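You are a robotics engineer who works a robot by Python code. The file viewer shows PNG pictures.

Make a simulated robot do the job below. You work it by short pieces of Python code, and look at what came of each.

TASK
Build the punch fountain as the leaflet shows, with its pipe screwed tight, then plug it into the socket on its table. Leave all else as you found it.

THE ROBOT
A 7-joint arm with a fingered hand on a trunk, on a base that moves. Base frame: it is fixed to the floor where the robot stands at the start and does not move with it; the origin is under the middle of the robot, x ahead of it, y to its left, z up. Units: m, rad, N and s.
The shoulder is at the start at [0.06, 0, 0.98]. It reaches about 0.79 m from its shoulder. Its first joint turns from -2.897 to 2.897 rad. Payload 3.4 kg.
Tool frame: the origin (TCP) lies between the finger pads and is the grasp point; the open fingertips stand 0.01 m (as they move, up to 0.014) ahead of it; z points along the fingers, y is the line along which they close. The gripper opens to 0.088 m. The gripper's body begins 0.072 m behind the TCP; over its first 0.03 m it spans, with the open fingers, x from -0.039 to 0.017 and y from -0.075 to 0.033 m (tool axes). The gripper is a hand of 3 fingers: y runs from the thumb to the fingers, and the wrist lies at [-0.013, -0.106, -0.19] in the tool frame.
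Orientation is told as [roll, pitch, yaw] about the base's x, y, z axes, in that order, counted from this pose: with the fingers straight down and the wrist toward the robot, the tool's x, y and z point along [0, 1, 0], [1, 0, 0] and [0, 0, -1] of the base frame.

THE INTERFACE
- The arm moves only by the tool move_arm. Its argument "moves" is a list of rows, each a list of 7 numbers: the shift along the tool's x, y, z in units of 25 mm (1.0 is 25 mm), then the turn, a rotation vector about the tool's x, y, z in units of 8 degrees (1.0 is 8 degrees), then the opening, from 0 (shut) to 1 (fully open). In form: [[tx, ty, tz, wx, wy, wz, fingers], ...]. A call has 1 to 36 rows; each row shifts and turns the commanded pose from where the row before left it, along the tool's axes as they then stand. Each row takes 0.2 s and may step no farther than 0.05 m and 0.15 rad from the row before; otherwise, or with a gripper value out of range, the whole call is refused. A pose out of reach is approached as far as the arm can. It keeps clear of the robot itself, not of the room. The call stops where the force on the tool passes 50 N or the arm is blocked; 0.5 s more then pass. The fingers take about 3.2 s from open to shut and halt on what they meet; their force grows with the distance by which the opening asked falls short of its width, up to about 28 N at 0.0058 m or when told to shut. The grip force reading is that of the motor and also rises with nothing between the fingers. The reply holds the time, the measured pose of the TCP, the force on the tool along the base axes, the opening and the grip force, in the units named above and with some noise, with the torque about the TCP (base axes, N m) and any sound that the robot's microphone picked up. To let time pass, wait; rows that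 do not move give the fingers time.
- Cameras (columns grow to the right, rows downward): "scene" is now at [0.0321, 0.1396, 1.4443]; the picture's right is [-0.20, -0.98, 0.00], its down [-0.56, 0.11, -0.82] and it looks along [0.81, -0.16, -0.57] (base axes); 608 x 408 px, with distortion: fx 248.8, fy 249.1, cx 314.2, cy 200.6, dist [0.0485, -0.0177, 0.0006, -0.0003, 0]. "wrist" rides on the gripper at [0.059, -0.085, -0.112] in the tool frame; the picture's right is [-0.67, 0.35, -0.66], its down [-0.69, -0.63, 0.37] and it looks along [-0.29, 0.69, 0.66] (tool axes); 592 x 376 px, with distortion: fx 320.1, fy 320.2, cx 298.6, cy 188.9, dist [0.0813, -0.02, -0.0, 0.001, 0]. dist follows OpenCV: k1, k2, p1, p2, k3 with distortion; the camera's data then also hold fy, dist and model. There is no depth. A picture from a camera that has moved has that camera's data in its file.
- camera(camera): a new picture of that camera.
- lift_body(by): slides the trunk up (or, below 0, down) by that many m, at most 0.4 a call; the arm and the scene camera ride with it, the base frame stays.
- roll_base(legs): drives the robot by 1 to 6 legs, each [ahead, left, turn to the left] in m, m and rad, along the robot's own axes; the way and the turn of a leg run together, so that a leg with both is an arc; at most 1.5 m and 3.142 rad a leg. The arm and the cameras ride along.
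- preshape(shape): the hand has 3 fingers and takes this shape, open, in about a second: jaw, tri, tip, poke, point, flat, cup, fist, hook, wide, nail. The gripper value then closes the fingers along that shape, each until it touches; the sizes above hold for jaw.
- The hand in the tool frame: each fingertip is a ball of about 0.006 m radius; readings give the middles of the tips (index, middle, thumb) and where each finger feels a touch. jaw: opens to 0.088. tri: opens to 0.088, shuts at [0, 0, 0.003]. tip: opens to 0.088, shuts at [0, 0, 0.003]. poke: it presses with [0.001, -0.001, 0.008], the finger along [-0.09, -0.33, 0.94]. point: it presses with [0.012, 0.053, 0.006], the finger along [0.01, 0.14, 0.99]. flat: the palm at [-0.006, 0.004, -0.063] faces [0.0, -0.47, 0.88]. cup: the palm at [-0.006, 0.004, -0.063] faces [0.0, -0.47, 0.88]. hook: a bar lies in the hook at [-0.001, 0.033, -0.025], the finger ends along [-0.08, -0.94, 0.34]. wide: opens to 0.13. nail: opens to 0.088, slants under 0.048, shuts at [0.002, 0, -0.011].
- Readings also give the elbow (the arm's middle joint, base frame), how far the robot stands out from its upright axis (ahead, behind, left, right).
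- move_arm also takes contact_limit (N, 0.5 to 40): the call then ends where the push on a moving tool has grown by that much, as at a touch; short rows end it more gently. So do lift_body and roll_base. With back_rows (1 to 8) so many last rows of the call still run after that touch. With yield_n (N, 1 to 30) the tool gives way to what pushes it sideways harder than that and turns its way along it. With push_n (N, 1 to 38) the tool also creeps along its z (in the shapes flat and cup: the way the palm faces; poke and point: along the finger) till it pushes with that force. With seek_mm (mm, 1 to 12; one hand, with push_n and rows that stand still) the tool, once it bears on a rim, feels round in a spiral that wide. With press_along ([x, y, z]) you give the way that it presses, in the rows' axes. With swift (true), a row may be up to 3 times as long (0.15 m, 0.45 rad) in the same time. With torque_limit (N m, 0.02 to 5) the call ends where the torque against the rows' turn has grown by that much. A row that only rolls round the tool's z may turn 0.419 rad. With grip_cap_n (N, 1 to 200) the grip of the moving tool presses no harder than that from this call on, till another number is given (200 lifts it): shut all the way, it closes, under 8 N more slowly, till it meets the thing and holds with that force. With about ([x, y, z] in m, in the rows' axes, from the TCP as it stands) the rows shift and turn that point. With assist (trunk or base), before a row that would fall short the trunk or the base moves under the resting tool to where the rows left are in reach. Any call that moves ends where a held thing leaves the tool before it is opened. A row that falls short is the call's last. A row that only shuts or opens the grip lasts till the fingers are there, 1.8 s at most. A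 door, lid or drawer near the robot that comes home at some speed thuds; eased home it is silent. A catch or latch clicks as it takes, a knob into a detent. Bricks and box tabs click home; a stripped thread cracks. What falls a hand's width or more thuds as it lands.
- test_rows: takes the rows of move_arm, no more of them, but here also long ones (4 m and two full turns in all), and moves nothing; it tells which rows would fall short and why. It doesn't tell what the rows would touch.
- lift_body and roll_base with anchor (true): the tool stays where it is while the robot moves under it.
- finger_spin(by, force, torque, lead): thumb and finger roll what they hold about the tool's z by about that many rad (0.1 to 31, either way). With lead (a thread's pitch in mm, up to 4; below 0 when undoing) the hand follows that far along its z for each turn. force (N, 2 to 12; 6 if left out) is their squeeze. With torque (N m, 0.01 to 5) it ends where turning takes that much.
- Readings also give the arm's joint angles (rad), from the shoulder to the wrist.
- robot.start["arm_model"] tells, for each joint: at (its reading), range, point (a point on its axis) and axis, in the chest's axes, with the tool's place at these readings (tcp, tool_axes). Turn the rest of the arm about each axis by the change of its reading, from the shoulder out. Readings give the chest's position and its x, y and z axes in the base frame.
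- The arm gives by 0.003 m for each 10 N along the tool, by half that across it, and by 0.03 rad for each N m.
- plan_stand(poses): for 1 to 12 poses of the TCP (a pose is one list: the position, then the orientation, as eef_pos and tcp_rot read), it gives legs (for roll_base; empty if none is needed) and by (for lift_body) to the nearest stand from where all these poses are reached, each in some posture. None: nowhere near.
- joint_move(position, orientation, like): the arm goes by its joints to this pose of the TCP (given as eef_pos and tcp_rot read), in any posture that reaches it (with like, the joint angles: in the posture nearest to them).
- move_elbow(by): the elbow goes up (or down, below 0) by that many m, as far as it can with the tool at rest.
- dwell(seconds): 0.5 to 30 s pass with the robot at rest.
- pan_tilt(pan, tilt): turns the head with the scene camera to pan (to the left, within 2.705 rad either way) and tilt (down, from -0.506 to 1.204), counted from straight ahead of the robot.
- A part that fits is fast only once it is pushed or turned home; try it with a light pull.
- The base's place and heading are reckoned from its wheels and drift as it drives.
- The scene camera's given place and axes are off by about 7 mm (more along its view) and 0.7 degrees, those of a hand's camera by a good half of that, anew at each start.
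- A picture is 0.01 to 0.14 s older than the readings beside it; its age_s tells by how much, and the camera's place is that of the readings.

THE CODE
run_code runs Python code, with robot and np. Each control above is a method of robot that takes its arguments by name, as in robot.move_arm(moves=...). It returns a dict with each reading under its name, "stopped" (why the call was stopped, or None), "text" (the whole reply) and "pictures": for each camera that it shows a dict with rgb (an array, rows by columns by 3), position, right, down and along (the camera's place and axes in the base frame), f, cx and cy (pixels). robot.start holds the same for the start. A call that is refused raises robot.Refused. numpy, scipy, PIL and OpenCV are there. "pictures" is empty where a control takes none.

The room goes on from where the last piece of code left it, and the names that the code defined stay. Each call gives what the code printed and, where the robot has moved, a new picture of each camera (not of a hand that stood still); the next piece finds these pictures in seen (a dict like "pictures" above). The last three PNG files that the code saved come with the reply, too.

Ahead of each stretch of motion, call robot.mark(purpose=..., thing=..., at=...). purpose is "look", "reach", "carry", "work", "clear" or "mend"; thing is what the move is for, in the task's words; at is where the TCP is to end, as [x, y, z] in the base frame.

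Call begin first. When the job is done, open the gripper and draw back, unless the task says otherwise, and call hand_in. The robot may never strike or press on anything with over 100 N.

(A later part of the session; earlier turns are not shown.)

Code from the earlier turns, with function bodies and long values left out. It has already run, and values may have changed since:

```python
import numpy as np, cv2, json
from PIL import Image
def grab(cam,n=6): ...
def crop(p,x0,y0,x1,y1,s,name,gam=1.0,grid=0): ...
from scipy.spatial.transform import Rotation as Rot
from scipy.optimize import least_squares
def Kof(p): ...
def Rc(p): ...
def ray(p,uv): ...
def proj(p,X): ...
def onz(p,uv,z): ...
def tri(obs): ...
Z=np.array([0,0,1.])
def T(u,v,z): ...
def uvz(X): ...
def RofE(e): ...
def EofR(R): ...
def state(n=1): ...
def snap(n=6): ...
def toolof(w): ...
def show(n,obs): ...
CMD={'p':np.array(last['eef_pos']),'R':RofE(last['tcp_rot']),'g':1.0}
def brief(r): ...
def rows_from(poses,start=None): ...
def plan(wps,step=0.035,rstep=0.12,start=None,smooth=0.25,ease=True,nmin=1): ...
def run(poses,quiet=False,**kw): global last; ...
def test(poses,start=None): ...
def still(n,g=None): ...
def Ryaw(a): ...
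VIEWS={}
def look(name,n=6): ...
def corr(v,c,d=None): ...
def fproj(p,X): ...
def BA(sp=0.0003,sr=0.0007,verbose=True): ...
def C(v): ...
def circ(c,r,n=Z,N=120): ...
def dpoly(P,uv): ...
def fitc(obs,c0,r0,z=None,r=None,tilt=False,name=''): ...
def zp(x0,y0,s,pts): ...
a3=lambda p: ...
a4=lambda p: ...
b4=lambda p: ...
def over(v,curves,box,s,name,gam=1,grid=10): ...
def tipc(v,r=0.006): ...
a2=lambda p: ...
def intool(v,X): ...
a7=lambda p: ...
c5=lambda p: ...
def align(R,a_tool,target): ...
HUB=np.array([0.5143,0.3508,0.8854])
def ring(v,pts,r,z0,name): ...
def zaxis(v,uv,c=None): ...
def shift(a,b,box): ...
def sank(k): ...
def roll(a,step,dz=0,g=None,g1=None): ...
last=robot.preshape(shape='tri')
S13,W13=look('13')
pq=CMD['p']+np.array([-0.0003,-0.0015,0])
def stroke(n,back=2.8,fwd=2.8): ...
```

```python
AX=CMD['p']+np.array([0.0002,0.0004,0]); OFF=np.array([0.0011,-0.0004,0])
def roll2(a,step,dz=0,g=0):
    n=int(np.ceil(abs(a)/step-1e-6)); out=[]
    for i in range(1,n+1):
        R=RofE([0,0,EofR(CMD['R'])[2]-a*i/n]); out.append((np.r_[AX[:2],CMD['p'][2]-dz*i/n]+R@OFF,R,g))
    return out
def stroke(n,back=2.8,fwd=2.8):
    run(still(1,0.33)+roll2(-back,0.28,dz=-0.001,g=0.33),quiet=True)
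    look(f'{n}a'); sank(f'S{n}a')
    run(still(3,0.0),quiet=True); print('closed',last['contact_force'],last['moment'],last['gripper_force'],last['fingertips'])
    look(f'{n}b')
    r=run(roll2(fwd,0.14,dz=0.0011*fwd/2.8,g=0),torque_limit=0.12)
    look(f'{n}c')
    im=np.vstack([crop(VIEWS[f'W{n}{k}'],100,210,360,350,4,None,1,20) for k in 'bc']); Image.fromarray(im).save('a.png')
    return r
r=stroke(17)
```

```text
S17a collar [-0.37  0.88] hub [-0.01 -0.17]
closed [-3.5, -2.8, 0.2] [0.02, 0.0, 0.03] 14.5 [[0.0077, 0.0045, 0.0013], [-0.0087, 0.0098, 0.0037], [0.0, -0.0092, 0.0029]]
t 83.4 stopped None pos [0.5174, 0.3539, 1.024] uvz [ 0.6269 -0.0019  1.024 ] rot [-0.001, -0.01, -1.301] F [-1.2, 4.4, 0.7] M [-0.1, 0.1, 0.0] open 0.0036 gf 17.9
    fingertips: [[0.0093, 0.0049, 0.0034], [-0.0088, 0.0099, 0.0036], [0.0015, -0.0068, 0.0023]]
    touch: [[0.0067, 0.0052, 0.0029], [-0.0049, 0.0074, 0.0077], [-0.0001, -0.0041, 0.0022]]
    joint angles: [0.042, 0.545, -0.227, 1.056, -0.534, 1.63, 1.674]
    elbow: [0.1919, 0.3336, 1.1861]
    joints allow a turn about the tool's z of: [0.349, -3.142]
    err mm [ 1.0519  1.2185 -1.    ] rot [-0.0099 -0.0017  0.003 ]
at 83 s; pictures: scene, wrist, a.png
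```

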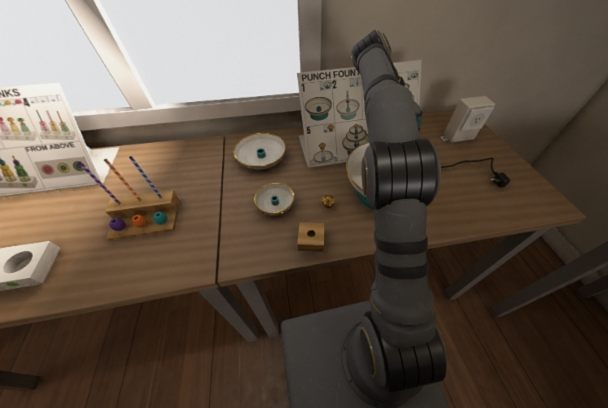

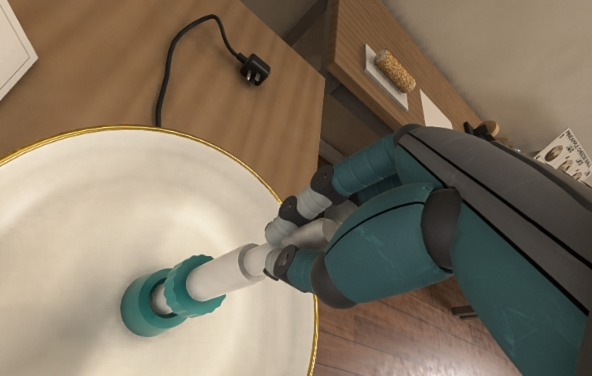

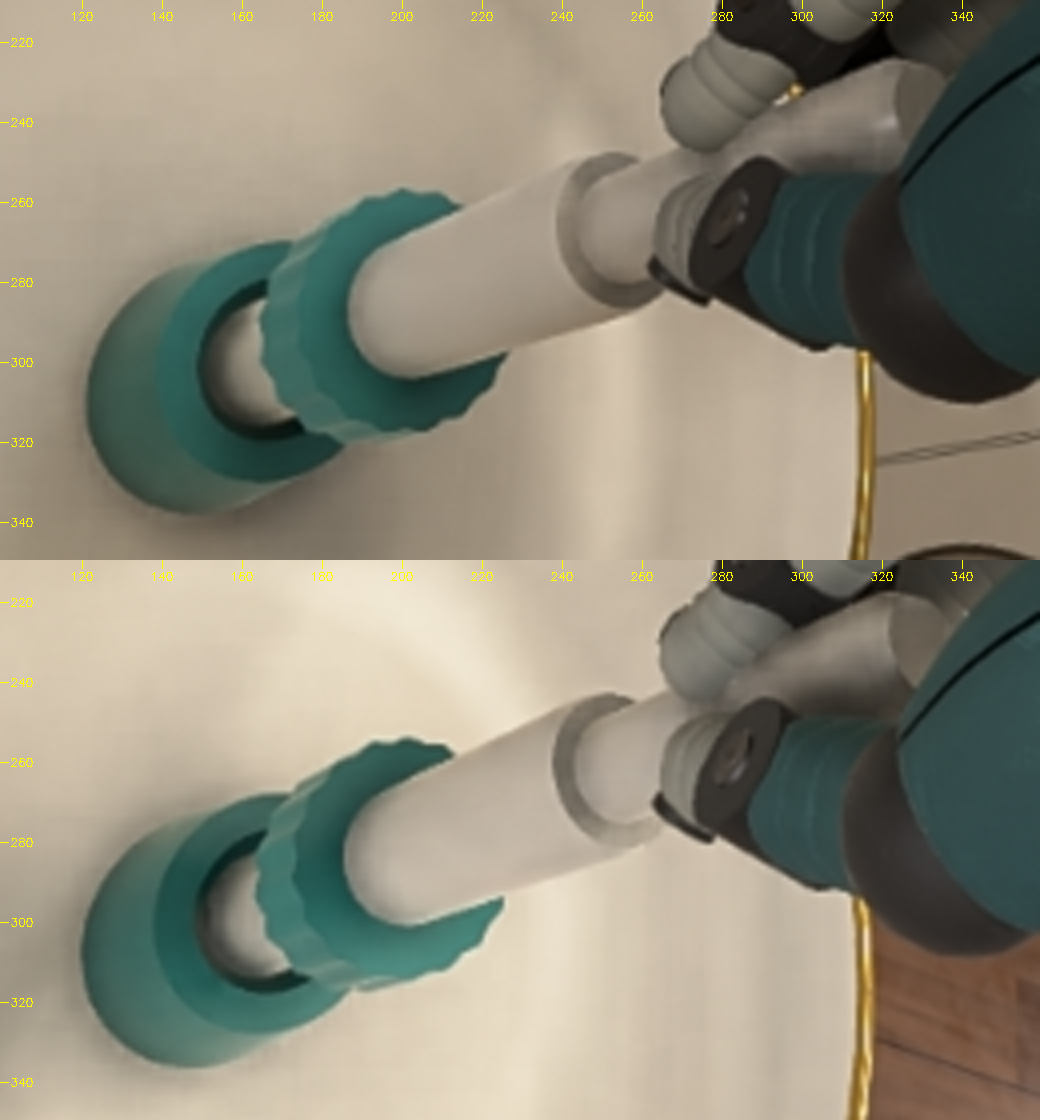

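```python
OFF=np.array([0.001,-0.001,0])
r=stroke(18)
```

```text
S18a collar [-0.44  1.25] hub [-0.02 -0.13]
closed [8.3, 0.6, 0.2] [0.08, -0.14, -0.03] 17.8 [[0.0101, 0.0079, 0.004], [-0.0069, 0.0051, 0.0028], [0.003, -0.0099, 0.0029]]
t 94.9 stopped None pos [0.5178, 0.3503, 1.0221] uvz [ 0.6251 -0.0051  1.0221] rot [0.003, -0.006, -1.298] F [1.4, -6.0, 0.1] M [-0.05, -0.1, 0.07] open 0.003 gf 18.1
    fingertips: [[0.0066, 0.0043, 0.0024], [-0.0048, 0.0081, 0.0039], [-0.0094, -0.0052, -0.0011]]
    touch: [[0.0041, 0.0024, 0.0024], [-0.0029, 0.0047, 0.0048], [-0.007, -0.0042, -0.0021]]
    joint angles: [0.023, 0.536, -0.264, 1.08, -0.515, 1.606, 1.67]
    elbow: [0.1877, 0.3333, 1.1884]
    joints allow a turn about the tool's z of: [0.349, -3.316]
    err mm [ 1.7065 -2.9339 -2.8   ] rot [-0.005  -0.0045  0.006 ]
at 95 s; pictures: scene, wrist, a.png
```

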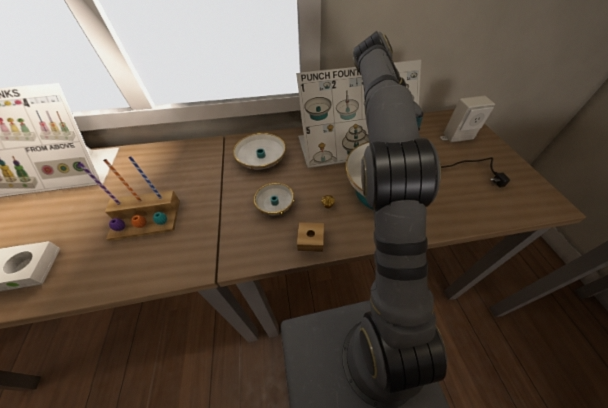

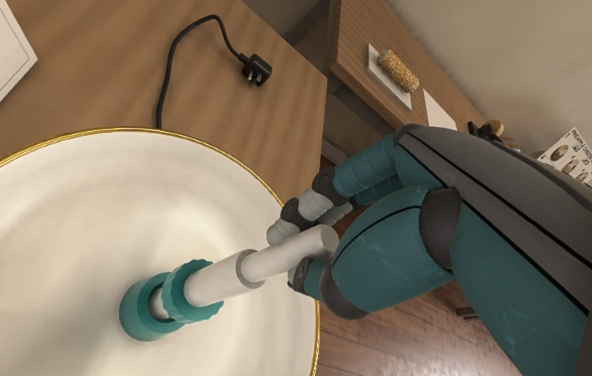

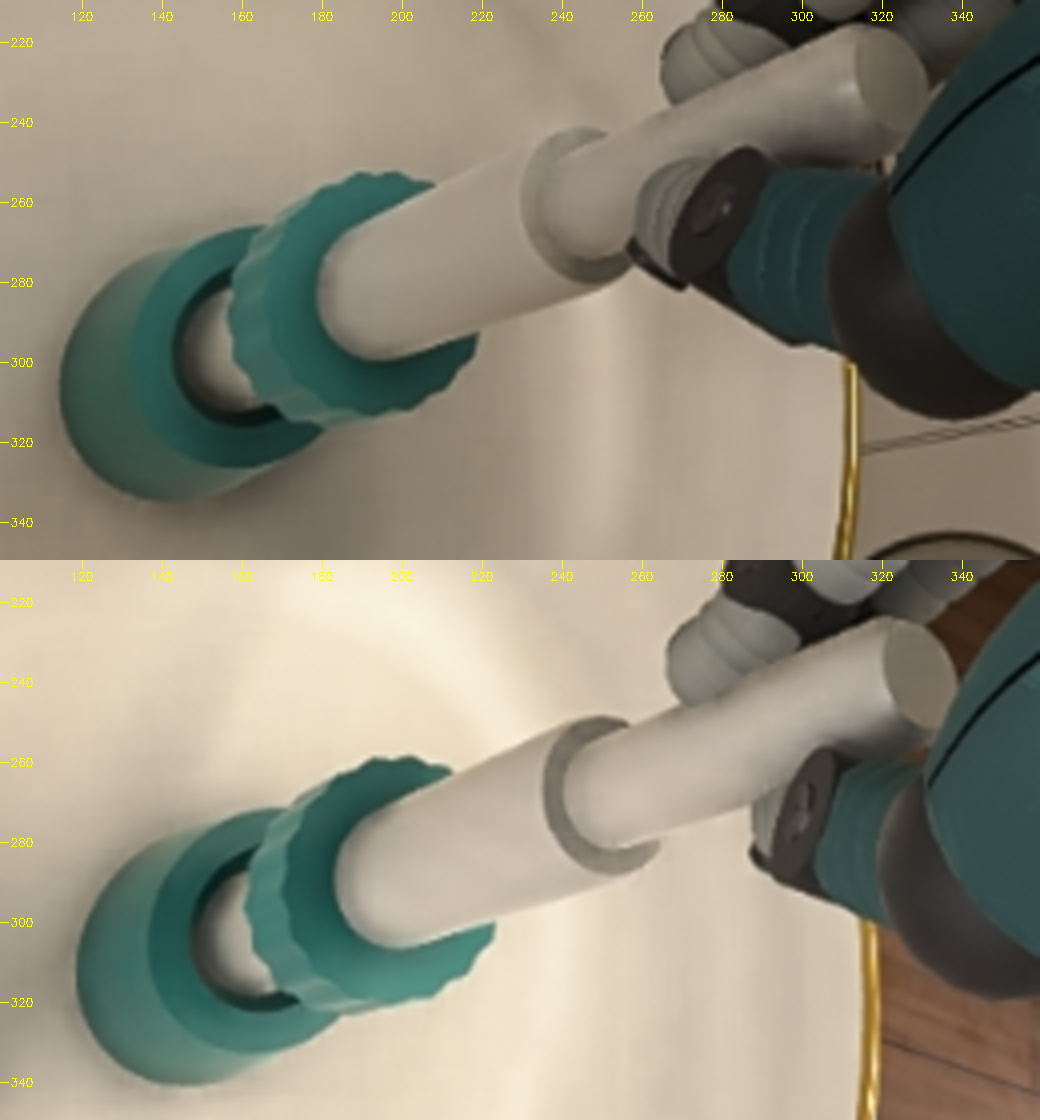

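```python
from scipy.ndimage import map_coordinates
def topview(v,c,half,N=330,R=None):
    R=VIEWS[v]['R'] if R is None else R
    ex=R[:,0]*[1,1,0];ex/=np.linalg.norm(ex);ey=np.cross(ex,Z)
    g=np.linspace(-half,half,N); X=c+(-g[None,:,None])*ex+(-g[:,None,None])*ey
    uv=fproj(C(v),X.reshape(-1,3)); im=VIEWS[v]['rgb']
    return np.stack([map_coordinates(im[...,k],[uv[:,1],uv[:,0]],order=3) for k in range(3)],-1).reshape(N,N,3).clip(0,255).astype(np.uint8)
rowsb=[topview(k,np.r_[HUB[:2],0.935],0.026) for k in ['W14','W16b','W17b','W18b']]
rowsc=[topview(k,np.r_[HUB[:2],0.935],0.026) for k in ['W15','W16c','W17c','W18c']]
Image.fromarray(np.vstack([np.hstack(rowsb),np.hstack(rowsc)])).save('a.png')
for k in ['W13','W14','W15','W16a','W16b','W16c','W17a','W17b','W17c','W18a','W18b','W18c']: print(k,VIEWS[k]['tcp'],EofR(VIEWS[k]['R']))
print(CMD)
```

```text
W13 [0.5144 0.3545 1.0307] [0.0011 0.0025 1.4935]
W14 [0.5153 0.3523 1.028 ] [0.0009 0.0038 1.4935]
W15 [0.5154 0.3517 1.0286] [-0.0019 -0.0008 -1.2994]
W16a [0.514  0.3518 1.0283] [0.0019 0.0012 1.5016]
W16b [0.5135 0.3523 1.0277] [0.0037 0.0011 1.5   ]
W16c [0.5172 0.3535 1.0254] [ 0.0114 -0.0026 -1.2972]
W17a [0.5143 0.3517 1.0265] [-0.0039 -0.0001  1.4965]
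W17b [0.5138 0.3502 1.0262] [-0.0028  0.0011  1.4961]
W17c [0.5167 0.3531 1.0248] [ 0.0008 -0.0096 -1.3046]
W18a [0.5151 0.3514 1.0252] [-0.0014 -0.0034  1.4935]
W18b [0.5186 0.3494 1.0247] [-0.0047 -0.0023  1.4909]
W18c [0.5173 0.3493 1.0226] [ 0.0062 -0.0056 -1.3031]
{'p': array([0.5161, 0.3532, 1.0249]), 'R': array([[ 0.9646,  0.2636,  0.    ],
       [ 0.2636, -0.9646,  0.    ],
       [ 0.    ,  0.    , -1.    ]]), 'g': 0}
at 95 s; pictures: a.png
```

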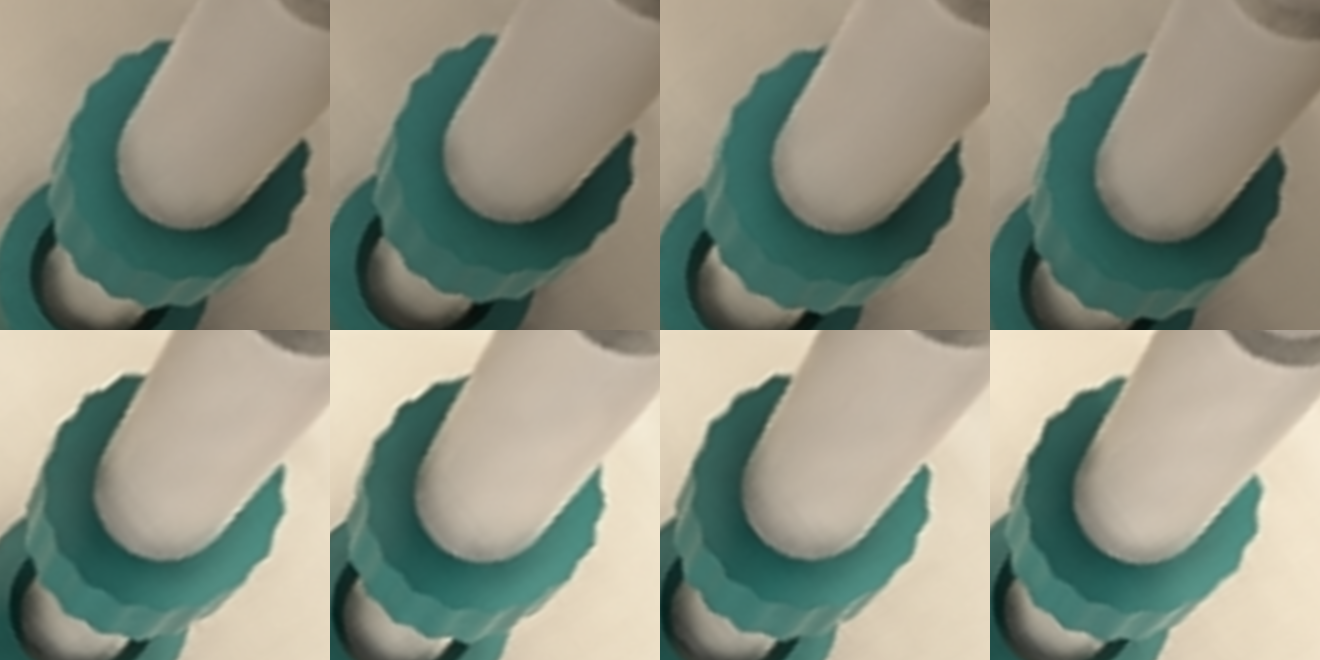

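```python
OFF=np.array([0.0,-0.0005,0])
run(still(1,0.36)+roll2(-2.2,0.28,dz=-0.001,g=0.36))
look('19a'); sank('S19a')
for k in ['S12','S13','S16a','S17a','S18a']: sank(k)
im=np.hstack([crop(VIEWS[k],375,110,415,190,10,None,0.7,10) for k in ('S17a','S18a','S19a')]); Image.fromarray(im).save('a.png')
```

```text
t 98.8 stopped None pos [0.5165, 0.3503, 1.0243] uvz [ 0.6241 -0.0044  1.0243] rot [-0.004, 0.0, 0.897] F [0.8, 1.0, -0.2] M [-0.01, 0.01, -0.01] open 0.0327 gf 0.1
    fingertips: [[0.0064, 0.0212, 0.0028], [-0.0078, 0.0222, 0.0027], [-0.0004, -0.0228, 0.0012]]
    joint angles: [0.541, 0.255, -0.073, 1.457, 0.583, 1.058, -1.077]
    elbow: [0.1484, 0.2539, 1.2233]
    joints allow a turn about the tool's z of: [2.618, -1.047]
    err mm [ 1.4199 -1.3152 -1.6   ] rot [-0.0025 -0.0031  0.001 ]
S19a collar [-0.49  1.38] hub [-0.01 -0.03]
S12 collar [-0.1   0.49] hub [-0.01 -0.07]
S13 collar [-0.22  0.44] hub [-0.06 -0.07]
S16a collar [-0.29  0.77] hub [-0.07 -0.07]
S17a collar [-0.37  0.88] hub [-0.01 -0.17]
S18a collar [-0.44  1.25] hub [-0.02 -0.13]
at 99 s; pictures: scene, wrist, a.png
```

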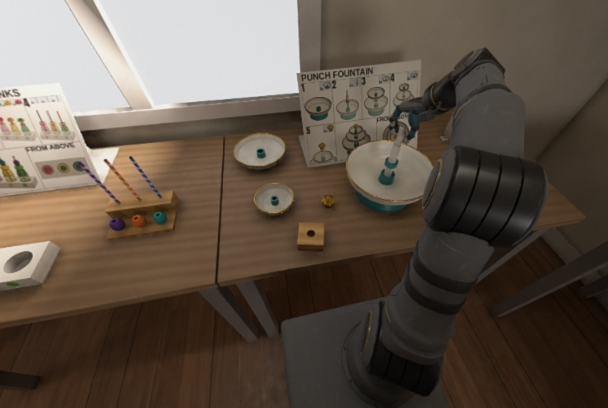

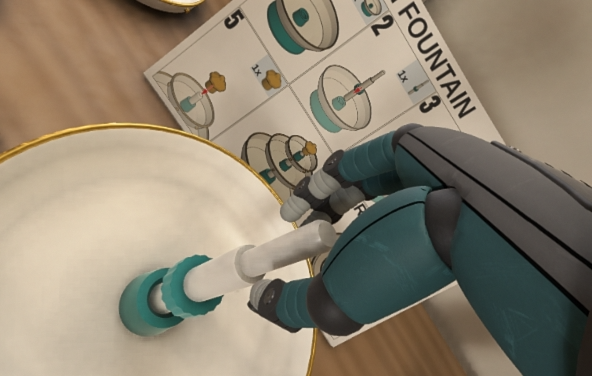

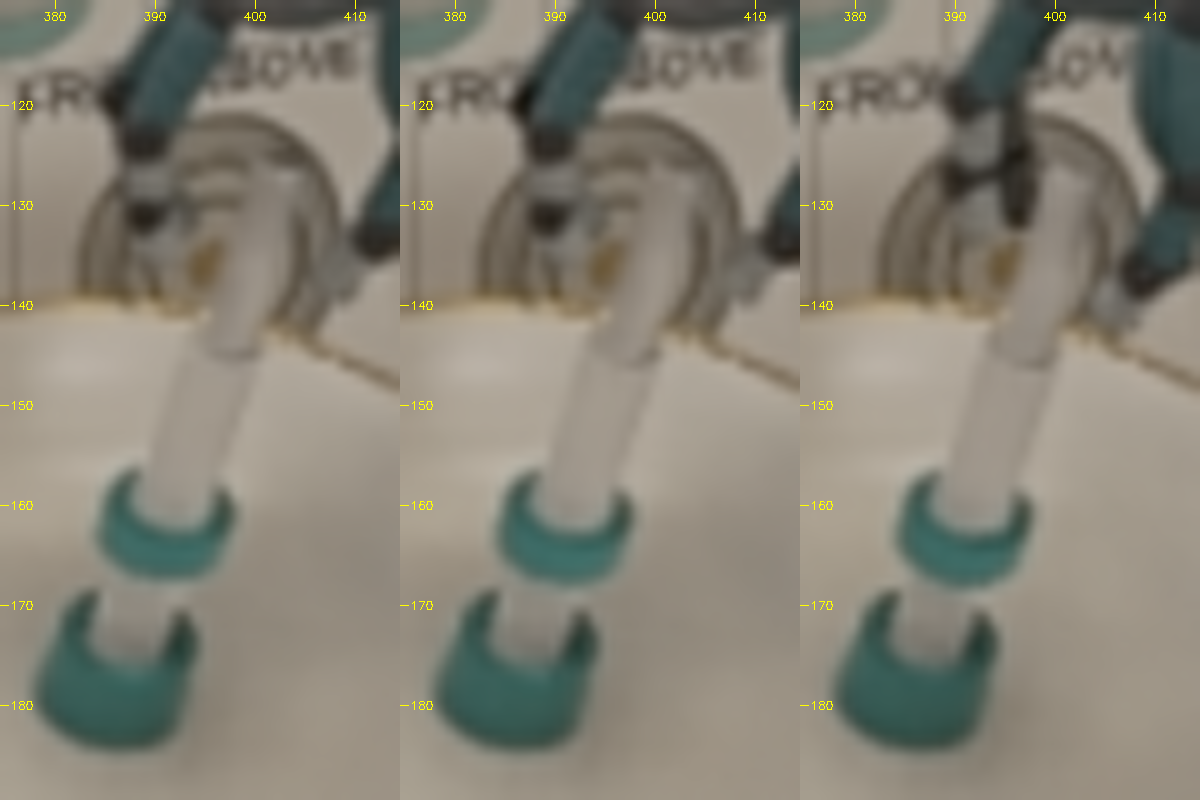

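```python
H=lambda z:np.r_[HUB[:2],z]
over('W19a',[circ(HUB,0.0207),circ(H(0.935),0.0195),circ(H(0.923),0.0195),circ(H(0.935),0.0105),circ(H(0.993),0.0105),circ(H(1.051),0.0057)],(100,200,350,350),5,'a.png')
over('S19a',[circ(HUB,0.0207),circ(H(0.935),0.0195),circ(H(0.923),0.0195),circ(H(0.993),0.0105),circ(H(1.051),0.0057)],(370,115,420,190),12,'b.png',0.7)
def Rtilt(yaw,t): return Ryaw(yaw)@Rot.from_rotvec([0,t,0]).as_matrix()
Rg=Rtilt(-0.5,0.61); print(Rg.T@Z, uvz(Rg@[-0.013,-0.106,-0.19]))
test(plan([(H(1.015),Rtilt(0.0,0.61),0.7),(H(0.932),Rg,0.7),(None,Rtilt(-2.0,0.61),0)]))
```

```text
[ 0.5729  0.     -0.8196] [-0.1503 -0.0541  0.1483]
every row is in reach
fingertips at the last pose, as now bent (base frame): [[0.526, 0.329, 0.931], [0.515, 0.327, 0.923], [0.512, 0.372, 0.928]]
at 99 s; pictures: scene, wrist, a.png, b.png
```

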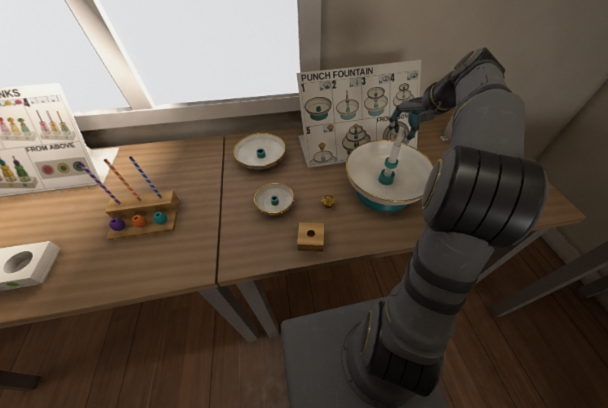

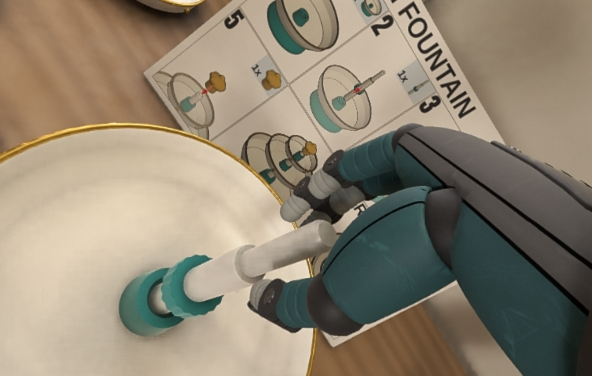

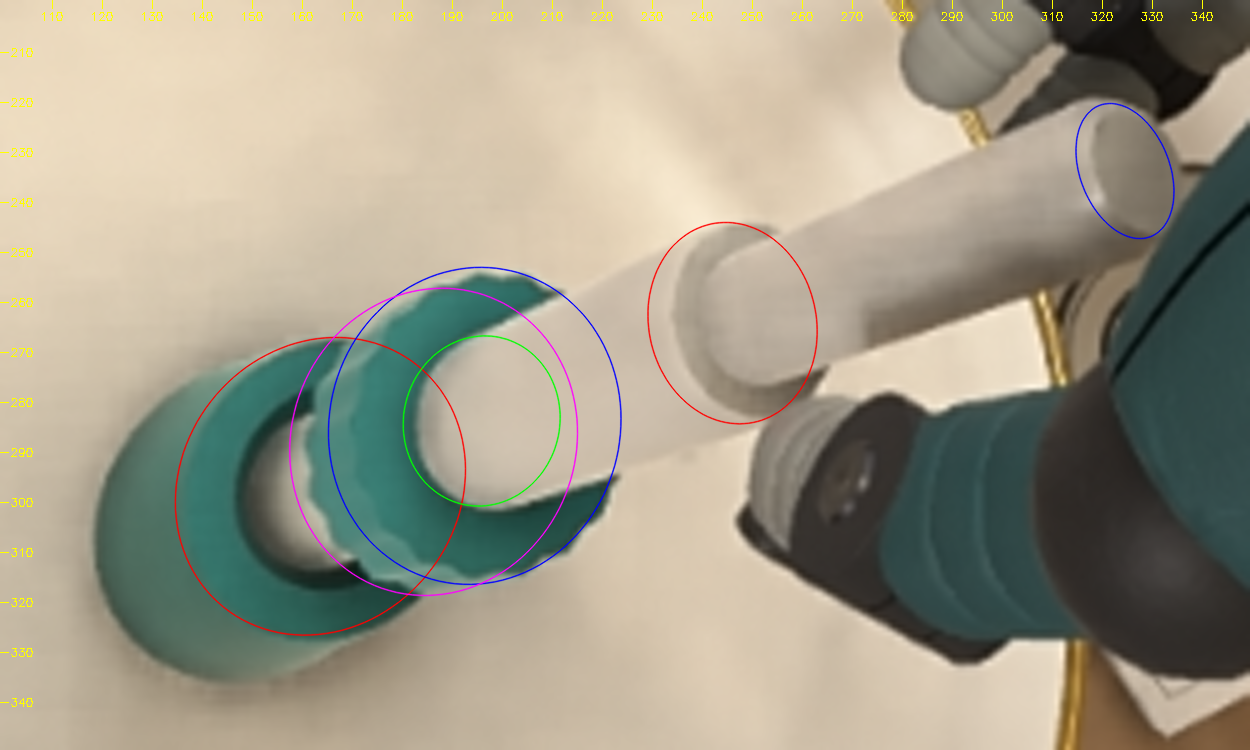

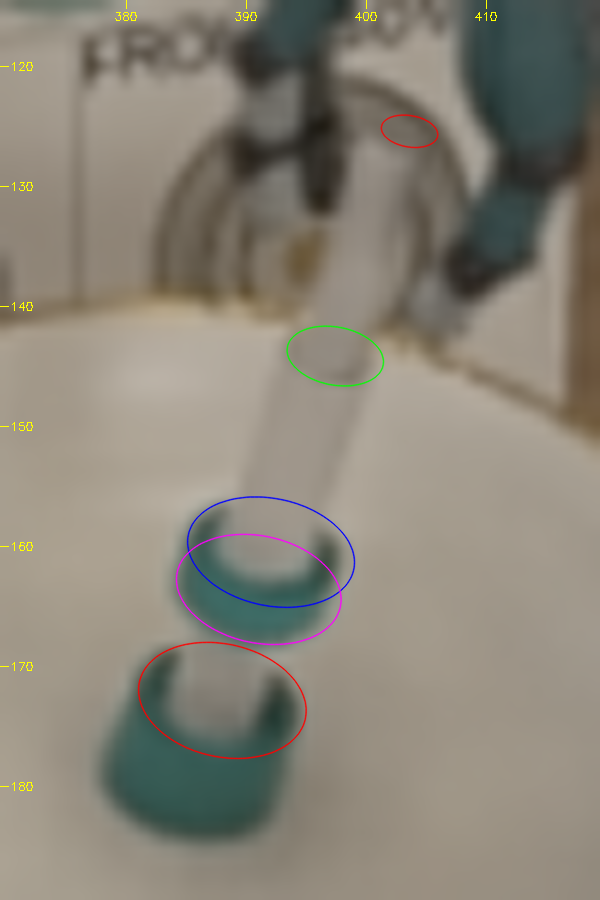

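```python
Rg=Rtilt(-0.4,0.6); tipm=np.array([0,0,0.003])
cc=H(0.9315)+np.array([-0.0003,0.0008,0.0005])
robot.mark(purpose="reach", thing="pipe", at=list(cc))
run(plan([(H(1.024),Rtilt(0.15,0.35),0.62),(H(0.995)-Rg@tipm,Rtilt(-0.1,0.6),0.68),(cc-Rg@tipm,Rg,0.62)],step=0.02,rstep=0.11),contact_limit=5)
S20,W20=look('20'); print(W20['tcp'],EofR(W20['R']))
print([uvz(W20['tcp']+W20['R']@t-H(0.931)) for t in W20['tips']])
over('W20',[circ(HUB,0.0207),circ(H(0.937),0.0185),circ(H(0.925),0.0185)]+tipc('W20'),(170,140,400,360),5,'a.png')
```

```text
t 103.5 stopped None pos [0.5167, 0.3486, 0.9344] uvz [ 0.6233 -0.0059  0.9344] rot [0.602, -0.004, 0.204] F [0.2, -0.5, -0.1] M [0.04, -0.01, 0.04] open 0.056 gf 0.1
    fingertips: [[0.0067, 0.0338, 0.0041], [-0.0065, 0.0329, 0.0028], [0.0001, -0.0347, 0.0029]]
    joint angles: [0.654, 0.293, -0.077, 1.838, 1.11, 0.777, -0.841]
    elbow: [0.1543, 0.2456, 1.219]
    joints allow a turn about the tool's z of: [2.269, -1.92]
    err mm [ 2.3585 -1.3409 -0.076 ] rot [ 0.0028 -0.0035  0.001 ]
[0.5176 0.3486 0.9343] [ 0.6044 -0.0023  0.2032]
[array([ 0.0357, -0.0097,  0.0038]), array([ 0.0303, -0.02  , -0.0026]), array([-0.0298,  0.0114,  0.0009])]
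at 104 s; pictures: scene, wrist, a.png
```

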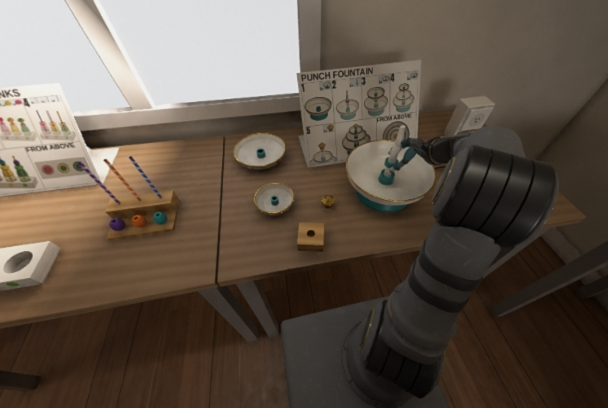

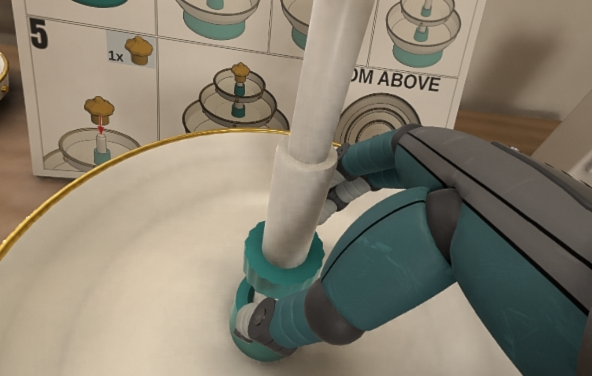

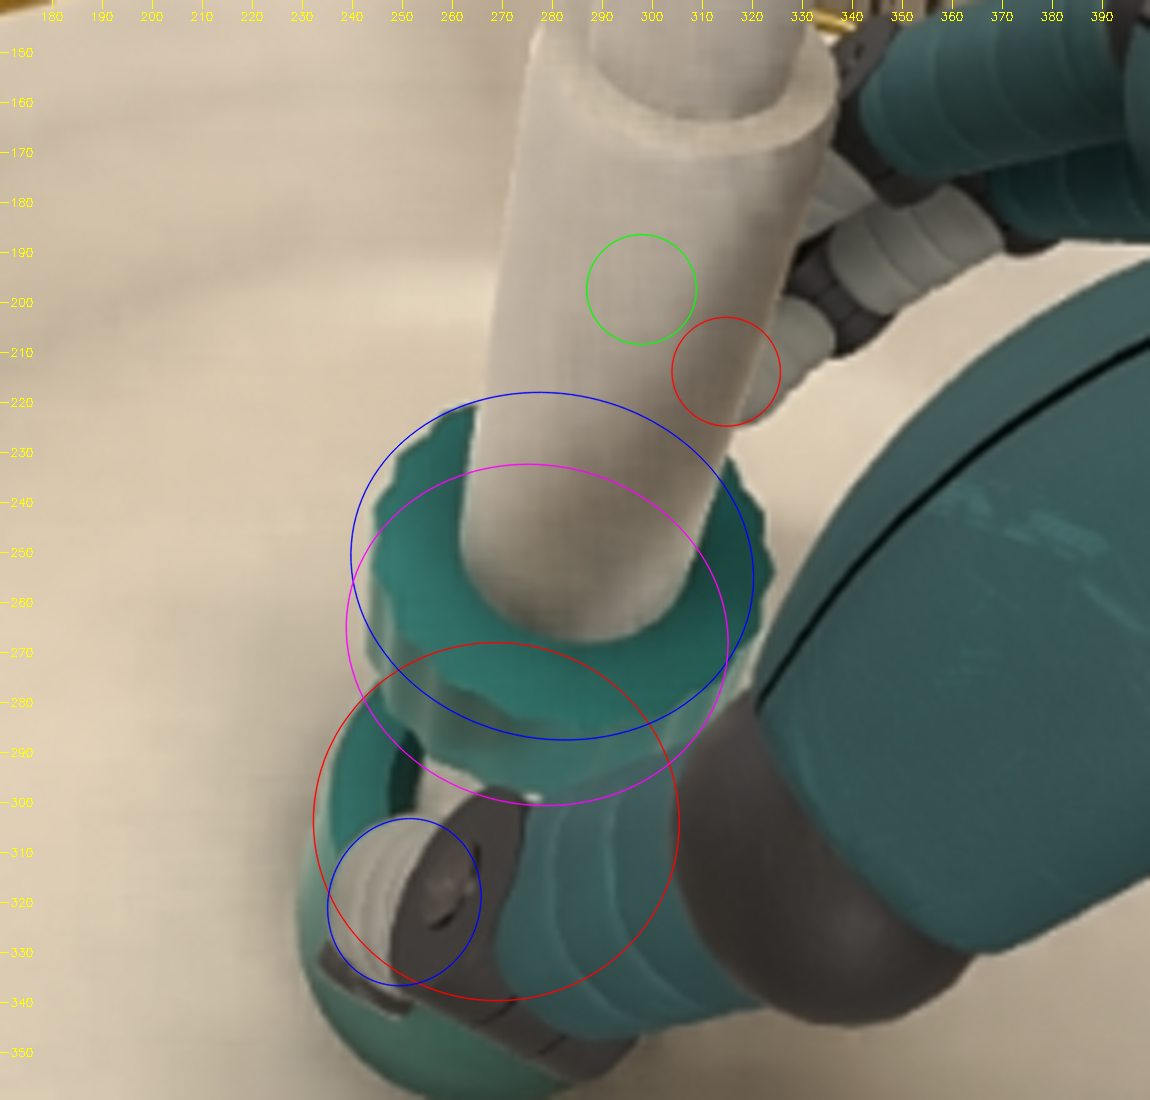

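```python
robot.mark(purpose="work", thing="pipe", at=list(cc))
pq=CMD['p']-0.0018*CMD['R'][:,1]
run([(pq,CMD['R'],0.52)]+[(pq,CMD['R'],0)]*4,grip_cap_n=24)
look('21')
def turnz(a,step,c=None,dz=0):
    c=CMD['p']+CMD['R']@tipm if c is None else c
    n=int(np.ceil(abs(a)/step-1e-6)); out=[]
    for i in range(1,n+1):
        Q=Rot.from_rotvec([0,0,a*i/n]).as_matrix(); out.append((c+Q@(CMD['p']-c)-dz*i/n*Z,Q@CMD['R'],CMD['g']))
    return out
if last['opening']>0.025:
    run(turnz(-1.2,0.035),torque_limit=0.2)
look('22')
im=np.hstack([crop(VIEWS[f'W{k}'],220,180,360,340,5,None,1,20) for k in ('21','22')]); Image.fromarray(im).save('a.png')
```

```text
t 106.0 stopped None pos [0.5138, 0.3483, 0.9335] uvz [ 0.6207 -0.0045  0.9335] rot [0.601, -0.005, 0.203] F [0.0, -0.3, 0.8] M [-0.01, -0.05, 0.0] open 0.0288 gf 24.2
    mean force: [0.01, 0.72, 0.3]
    fingertips: [[0.0079, 0.0238, 0.0028], [-0.0067, 0.0236, 0.003], [0.0004, -0.0178, 0.0029]]
    touch: [[0.0065, 0.0206, 0.004], [-0.0058, 0.0207, 0.0037], [0.0, -0.0149, 0.0017]]
    joint angles: [0.656, 0.284, -0.077, 1.852, 1.115, 0.775, -0.85]
    elbow: [0.1517, 0.2414, 1.2198]
    joints allow a turn about the tool's z of: [2.269, -1.92]
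    err mm [ 1.2215 -1.278  -0.976 ] rot [ 0.002  -0.0047  0.    ]
t 109.4 stopped stopped in row 8: the torque grew by the amount asked; the commanded pose is now the measured one pos [0.5119, 0.3485, 0.9332] uvz [ 0.6193 -0.0033  0.9332] rot [0.601, -0.006, -0.02] F [2.1, 0.9, 1.4] M [0.01, -0.1, 0.12] open 0.0283 gf 24.2
    fingertips: [[0.0079, 0.0238, 0.0028], [-0.0067, 0.0236, 0.003], [0.0004, -0.0178, 0.0029]]
    touch: [[0.0063, 0.0213, 0.0041], [-0.0056, 0.0207, 0.0034], [0.0004, -0.0156, 0.0022]]
    joint angles: [0.606, 0.176, -0.072, 1.995, 1.171, 0.546, -0.735]
    elbow: [0.1295, 0.2491, 1.2286]
    joints allow a turn about the tool's z of: [0.175, -2.443]
    stopped in row 8: the torque grew by the amount asked; the commanded pose is now the measured one
    err mm [0. 0. 0.] rot [0. 0. 0.]
at 109 s; pictures: scene, wrist, a.png
```

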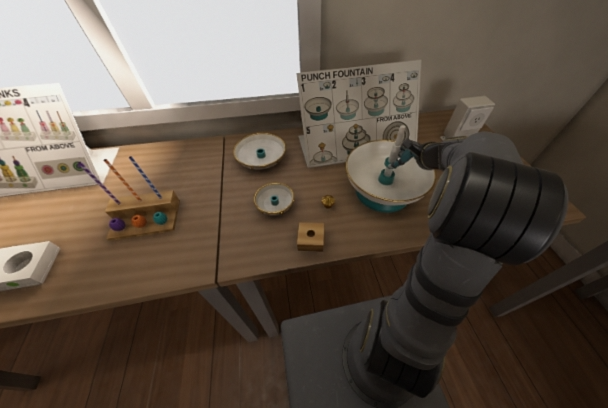

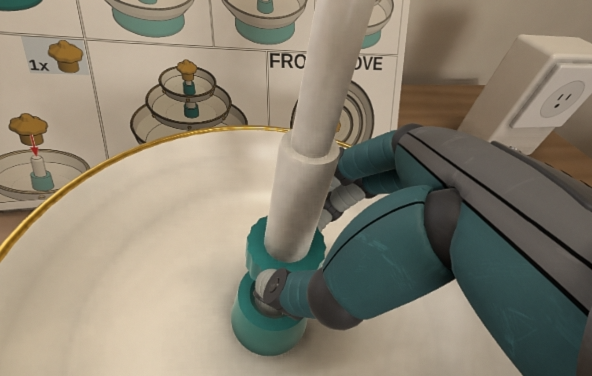

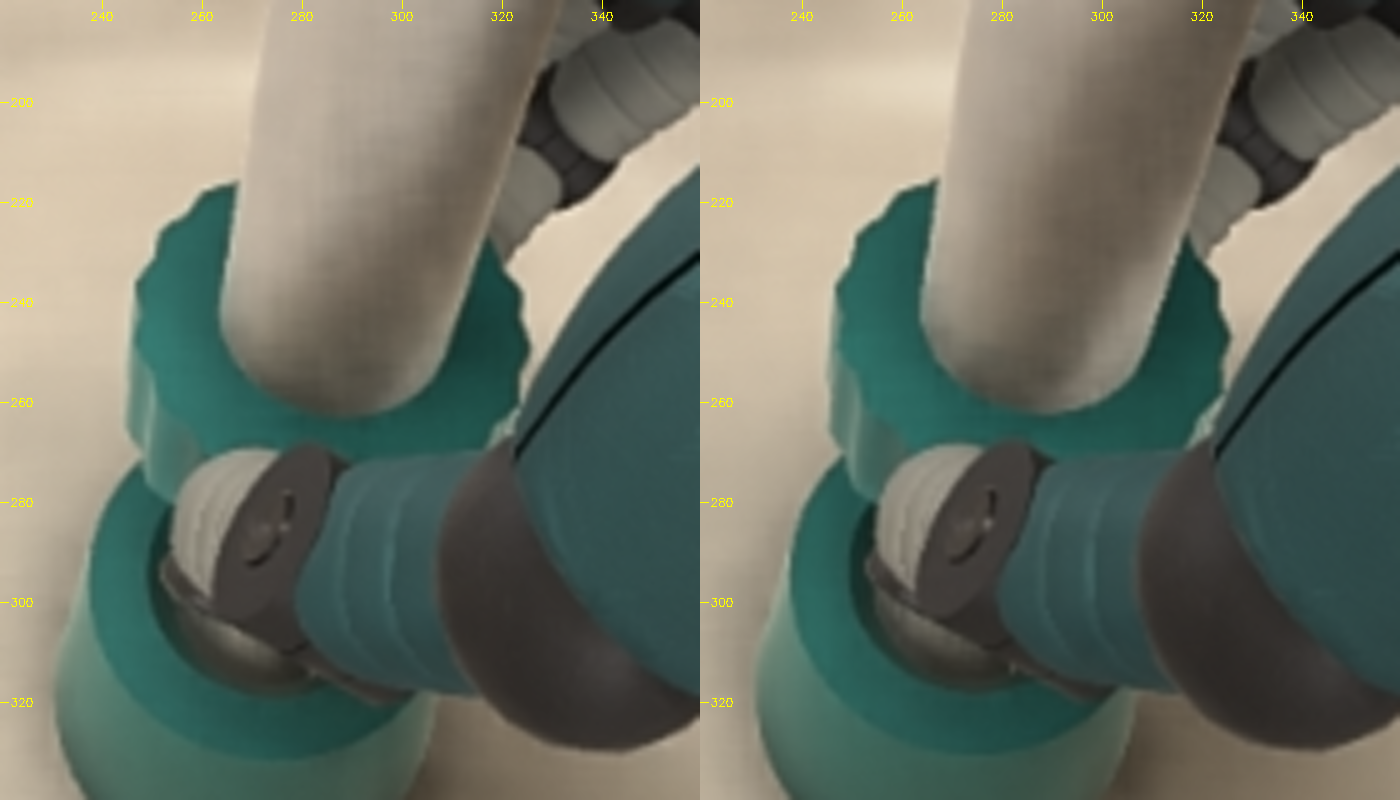

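```python
def tq(a):
    ps=turnz(a,0.03); r=run(ps+[ps[-1]]*2,quiet=True)
    print(r['t'],r['stopped'],'yaw',r['tcp_rot'],'M',r['moment'],'F',r.get('mean force'),r['fingertips'],[l for l in r['text'].split('\n') if 'sound' in l or 'mean' in l or 'heard' in l]); return r
r=tq(-0.05)
if r['moment'][2]<0.27: r=tq(-0.05)
print(r['text'])
look('23')
im=np.hstack([crop(VIEWS[f'W{k}'],220,180,360,340,5,None,1,20) for k in ('22','23')]); Image.fromarray(im).save('a.png')
```

```text
110.3 None yaw [0.599, -0.003, -0.067] M [0.02, -0.1, 0.24] F [-0.18, 2.71, 1.0] [[0.0079, 0.0238, 0.0028], [-0.0067, 0.0236, 0.003], [0.0004, -0.0178, 0.0029]] ['mean force: [-0.18, 2.71, 1.0]']
111.2 None yaw [0.598, -0.01, -0.112] M [0.03, -0.14, 0.24] F [-0.74, 1.95, 0.0] [[0.0079, 0.0238, 0.0028], [-0.0067, 0.0236, 0.003], [0.0004, -0.0178, 0.0029]] ['mean force: [-0.74, 1.95, 0.0]']
t: 111.2
eef_pos: [0.5117, 0.3486, 0.9333]
tcp_rot: [0.598, -0.01, -0.112]
contact_force: [-0.1, 2.5, 0.6]
mean force: [-0.74, 1.95, 0.0]
moment: [0.03, -0.14, 0.24]
opening: 0.0276
gripper_force: 23.9
shape: tri
fingertips: [[0.0079, 0.0238, 0.0028], [-0.0067, 0.0236, 0.003], [0.0004, -0.0178, 0.0029]]
touch: [[0.0064, 0.0209, 0.0042], [-0.0059, 0.0208, 0.003], [-0.0002, -0.0144, 0.0024]]
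joint angles: [0.579, 0.14, -0.065, 2.042, 1.183, 0.445, -0.675]
elbow: [0.1188, 0.2482, 1.2309]
joints allow a turn about the tool's z of: [0.0, -2.793]
trunk travel left (down, up): [-0.452, 0.138]
robot x, y, heading: [-0.0014, 0.2112, 0.624]
stands out: [0.529, 0.261, 0.27, 0.276]
chest position: [0.0013, 0.2136, 0.9788]
chest axes: [[0.8109, 0.5852, 0.0003], [-0.5852, 0.8109, -0.0005], [-0.0006, 0.0002, 1.0]]
head pan, tilt: [-0.201, 0.901]
at 111 s; pictures: scene, wrist, a.png
```

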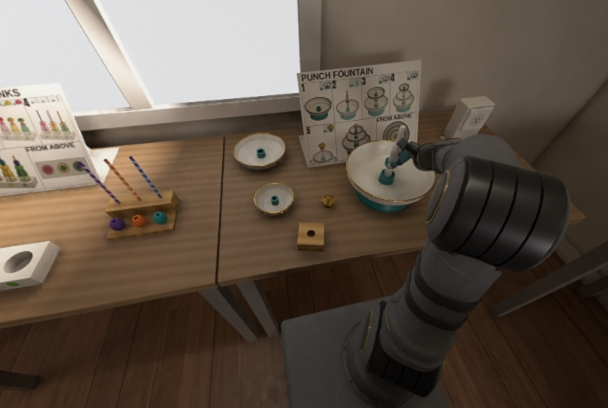

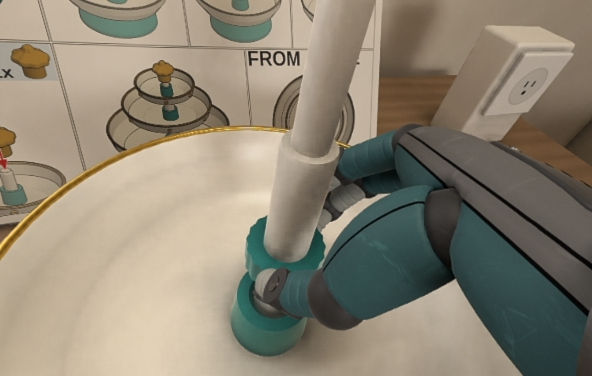

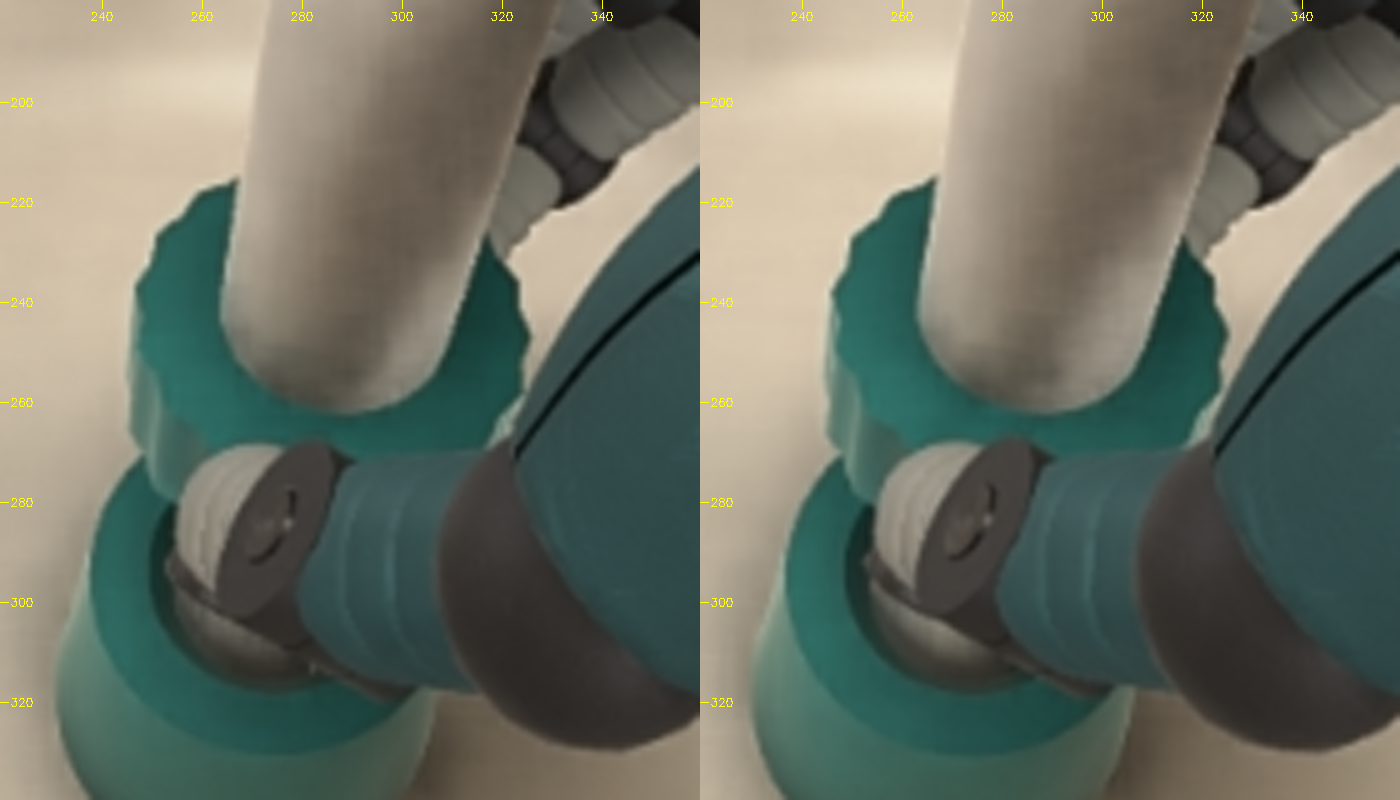

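```python
from scipy.ndimage import gaussian_filter
def hp(v):
    g=VIEWS[v]['rgb'].mean(-1); return (gaussian_filter(g,0.7)-gaussian_filter(g,6))/gaussian_filter(g,6)
ims=[]
for k in ('W21','W22','W23'):
    h=hp(k)[120:376,0:260]; ims.append(cv2.resize(np.clip(128+h*7000,0,255).astype(np.uint8),None,fx=2,fy=2,interpolation=cv2.INTER_CUBIC))
Image.fromarray(np.hstack(ims)).save('a.png')
for a,b in (('W21','W22'),('W22','W23')):
    A=hp(a).astype(np.float32);Bm=hp(b).astype(np.float32)
    for (x,y) in [(170,300),(120,300),(190,230),(140,200),(70,260)]:
        m=cv2.matchTemplate(Bm[y-45:y+45,x-55:x+55],A[y-20:y+20,x-20:x+20],cv2.TM_CCOEFF_NORMED); j=np.unravel_index(m.argmax(),m.shape); print(a,b,(x,y),'shift',j[1]-35,j[0]-25,round(float(m.max()),2),'at0',round(float(m[25,35]),2))
```

```text
W21 W22 (170, 300) shift -8 20 0.57 at0 0.08
W21 W22 (120, 300) shift -25 -10 0.52 at0 0.04
W21 W22 (190, 230) shift -19 14 0.7 at0 0.27
W21 W22 (140, 200) shift -10 6 0.75 at0 0.75
W21 W22 (70, 260) shift -15 20 0.79 at0 0.74
W22 W23 (170, 300) shift -1 7 0.65 at0 0.29
W22 W23 (120, 300) shift -6 14 0.55 at0 -0.03
W22 W23 (190, 230) shift -12 6 0.69 at0 0.65
W22 W23 (140, 200) shift -13 7 0.83 at0 0.78
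W22 W23 (70, 260) shift -16 20 0.74 at0 0.66
at 111 s; pictures: a.png
```

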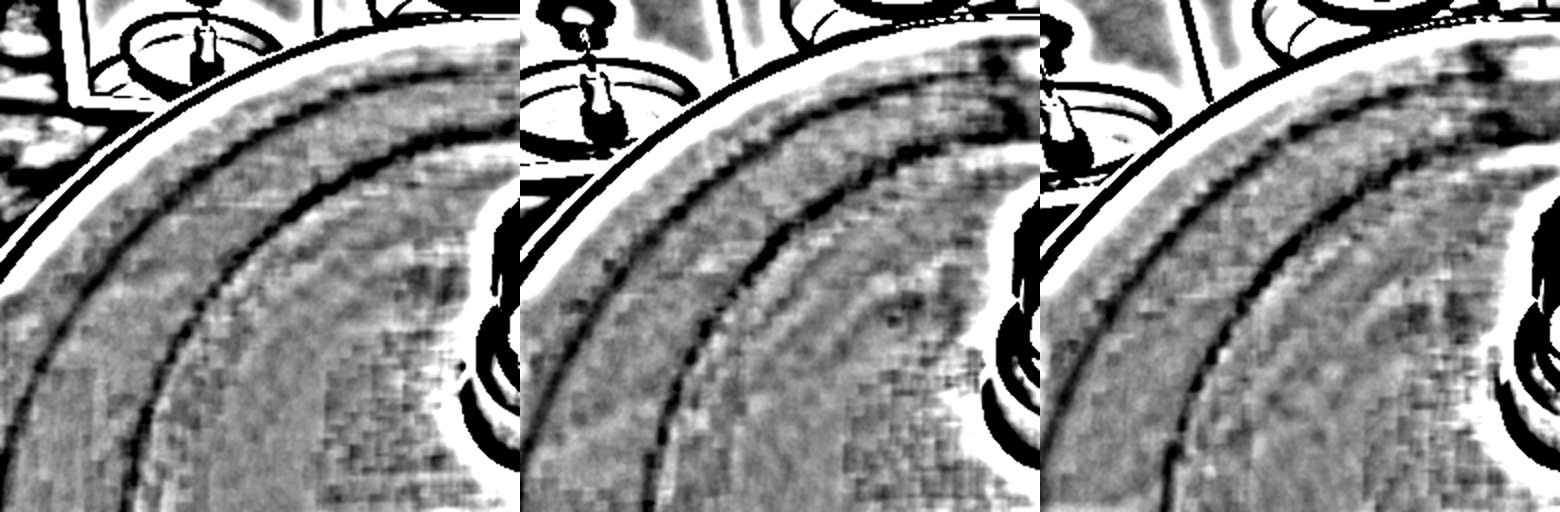

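```python
test(turnz(-0.3,0.03))
r=tq(-0.1)
if not r['stopped'] and 0.2<r['moment'][2]<0.32: r=tq(-0.09)
look('24')
im=np.hstack([crop(VIEWS[f'W{k}'],220,180,360,340,5,None,1,20) for k in ('23','24')]); Image.fromarray(im).save('a.png')
```

```text
every row is in reach
fingertips at the last pose, as now bent (base frame): [[0.537, 0.346, 0.935], [0.532, 0.334, 0.927], [0.496, 0.357, 0.932]]
112.7 None yaw [0.6, -0.008, -0.209] M [0.05, -0.12, 0.32] F [-1.53, 3.05, 0.09] [[0.0091, 0.0236, 0.0027], [-0.0067, 0.0236, 0.003], [0.0004, -0.0178, 0.0029]] ['mean force: [-1.53, 3.05, 0.09]']
at 113 s; pictures: scene, wrist, a.png
```

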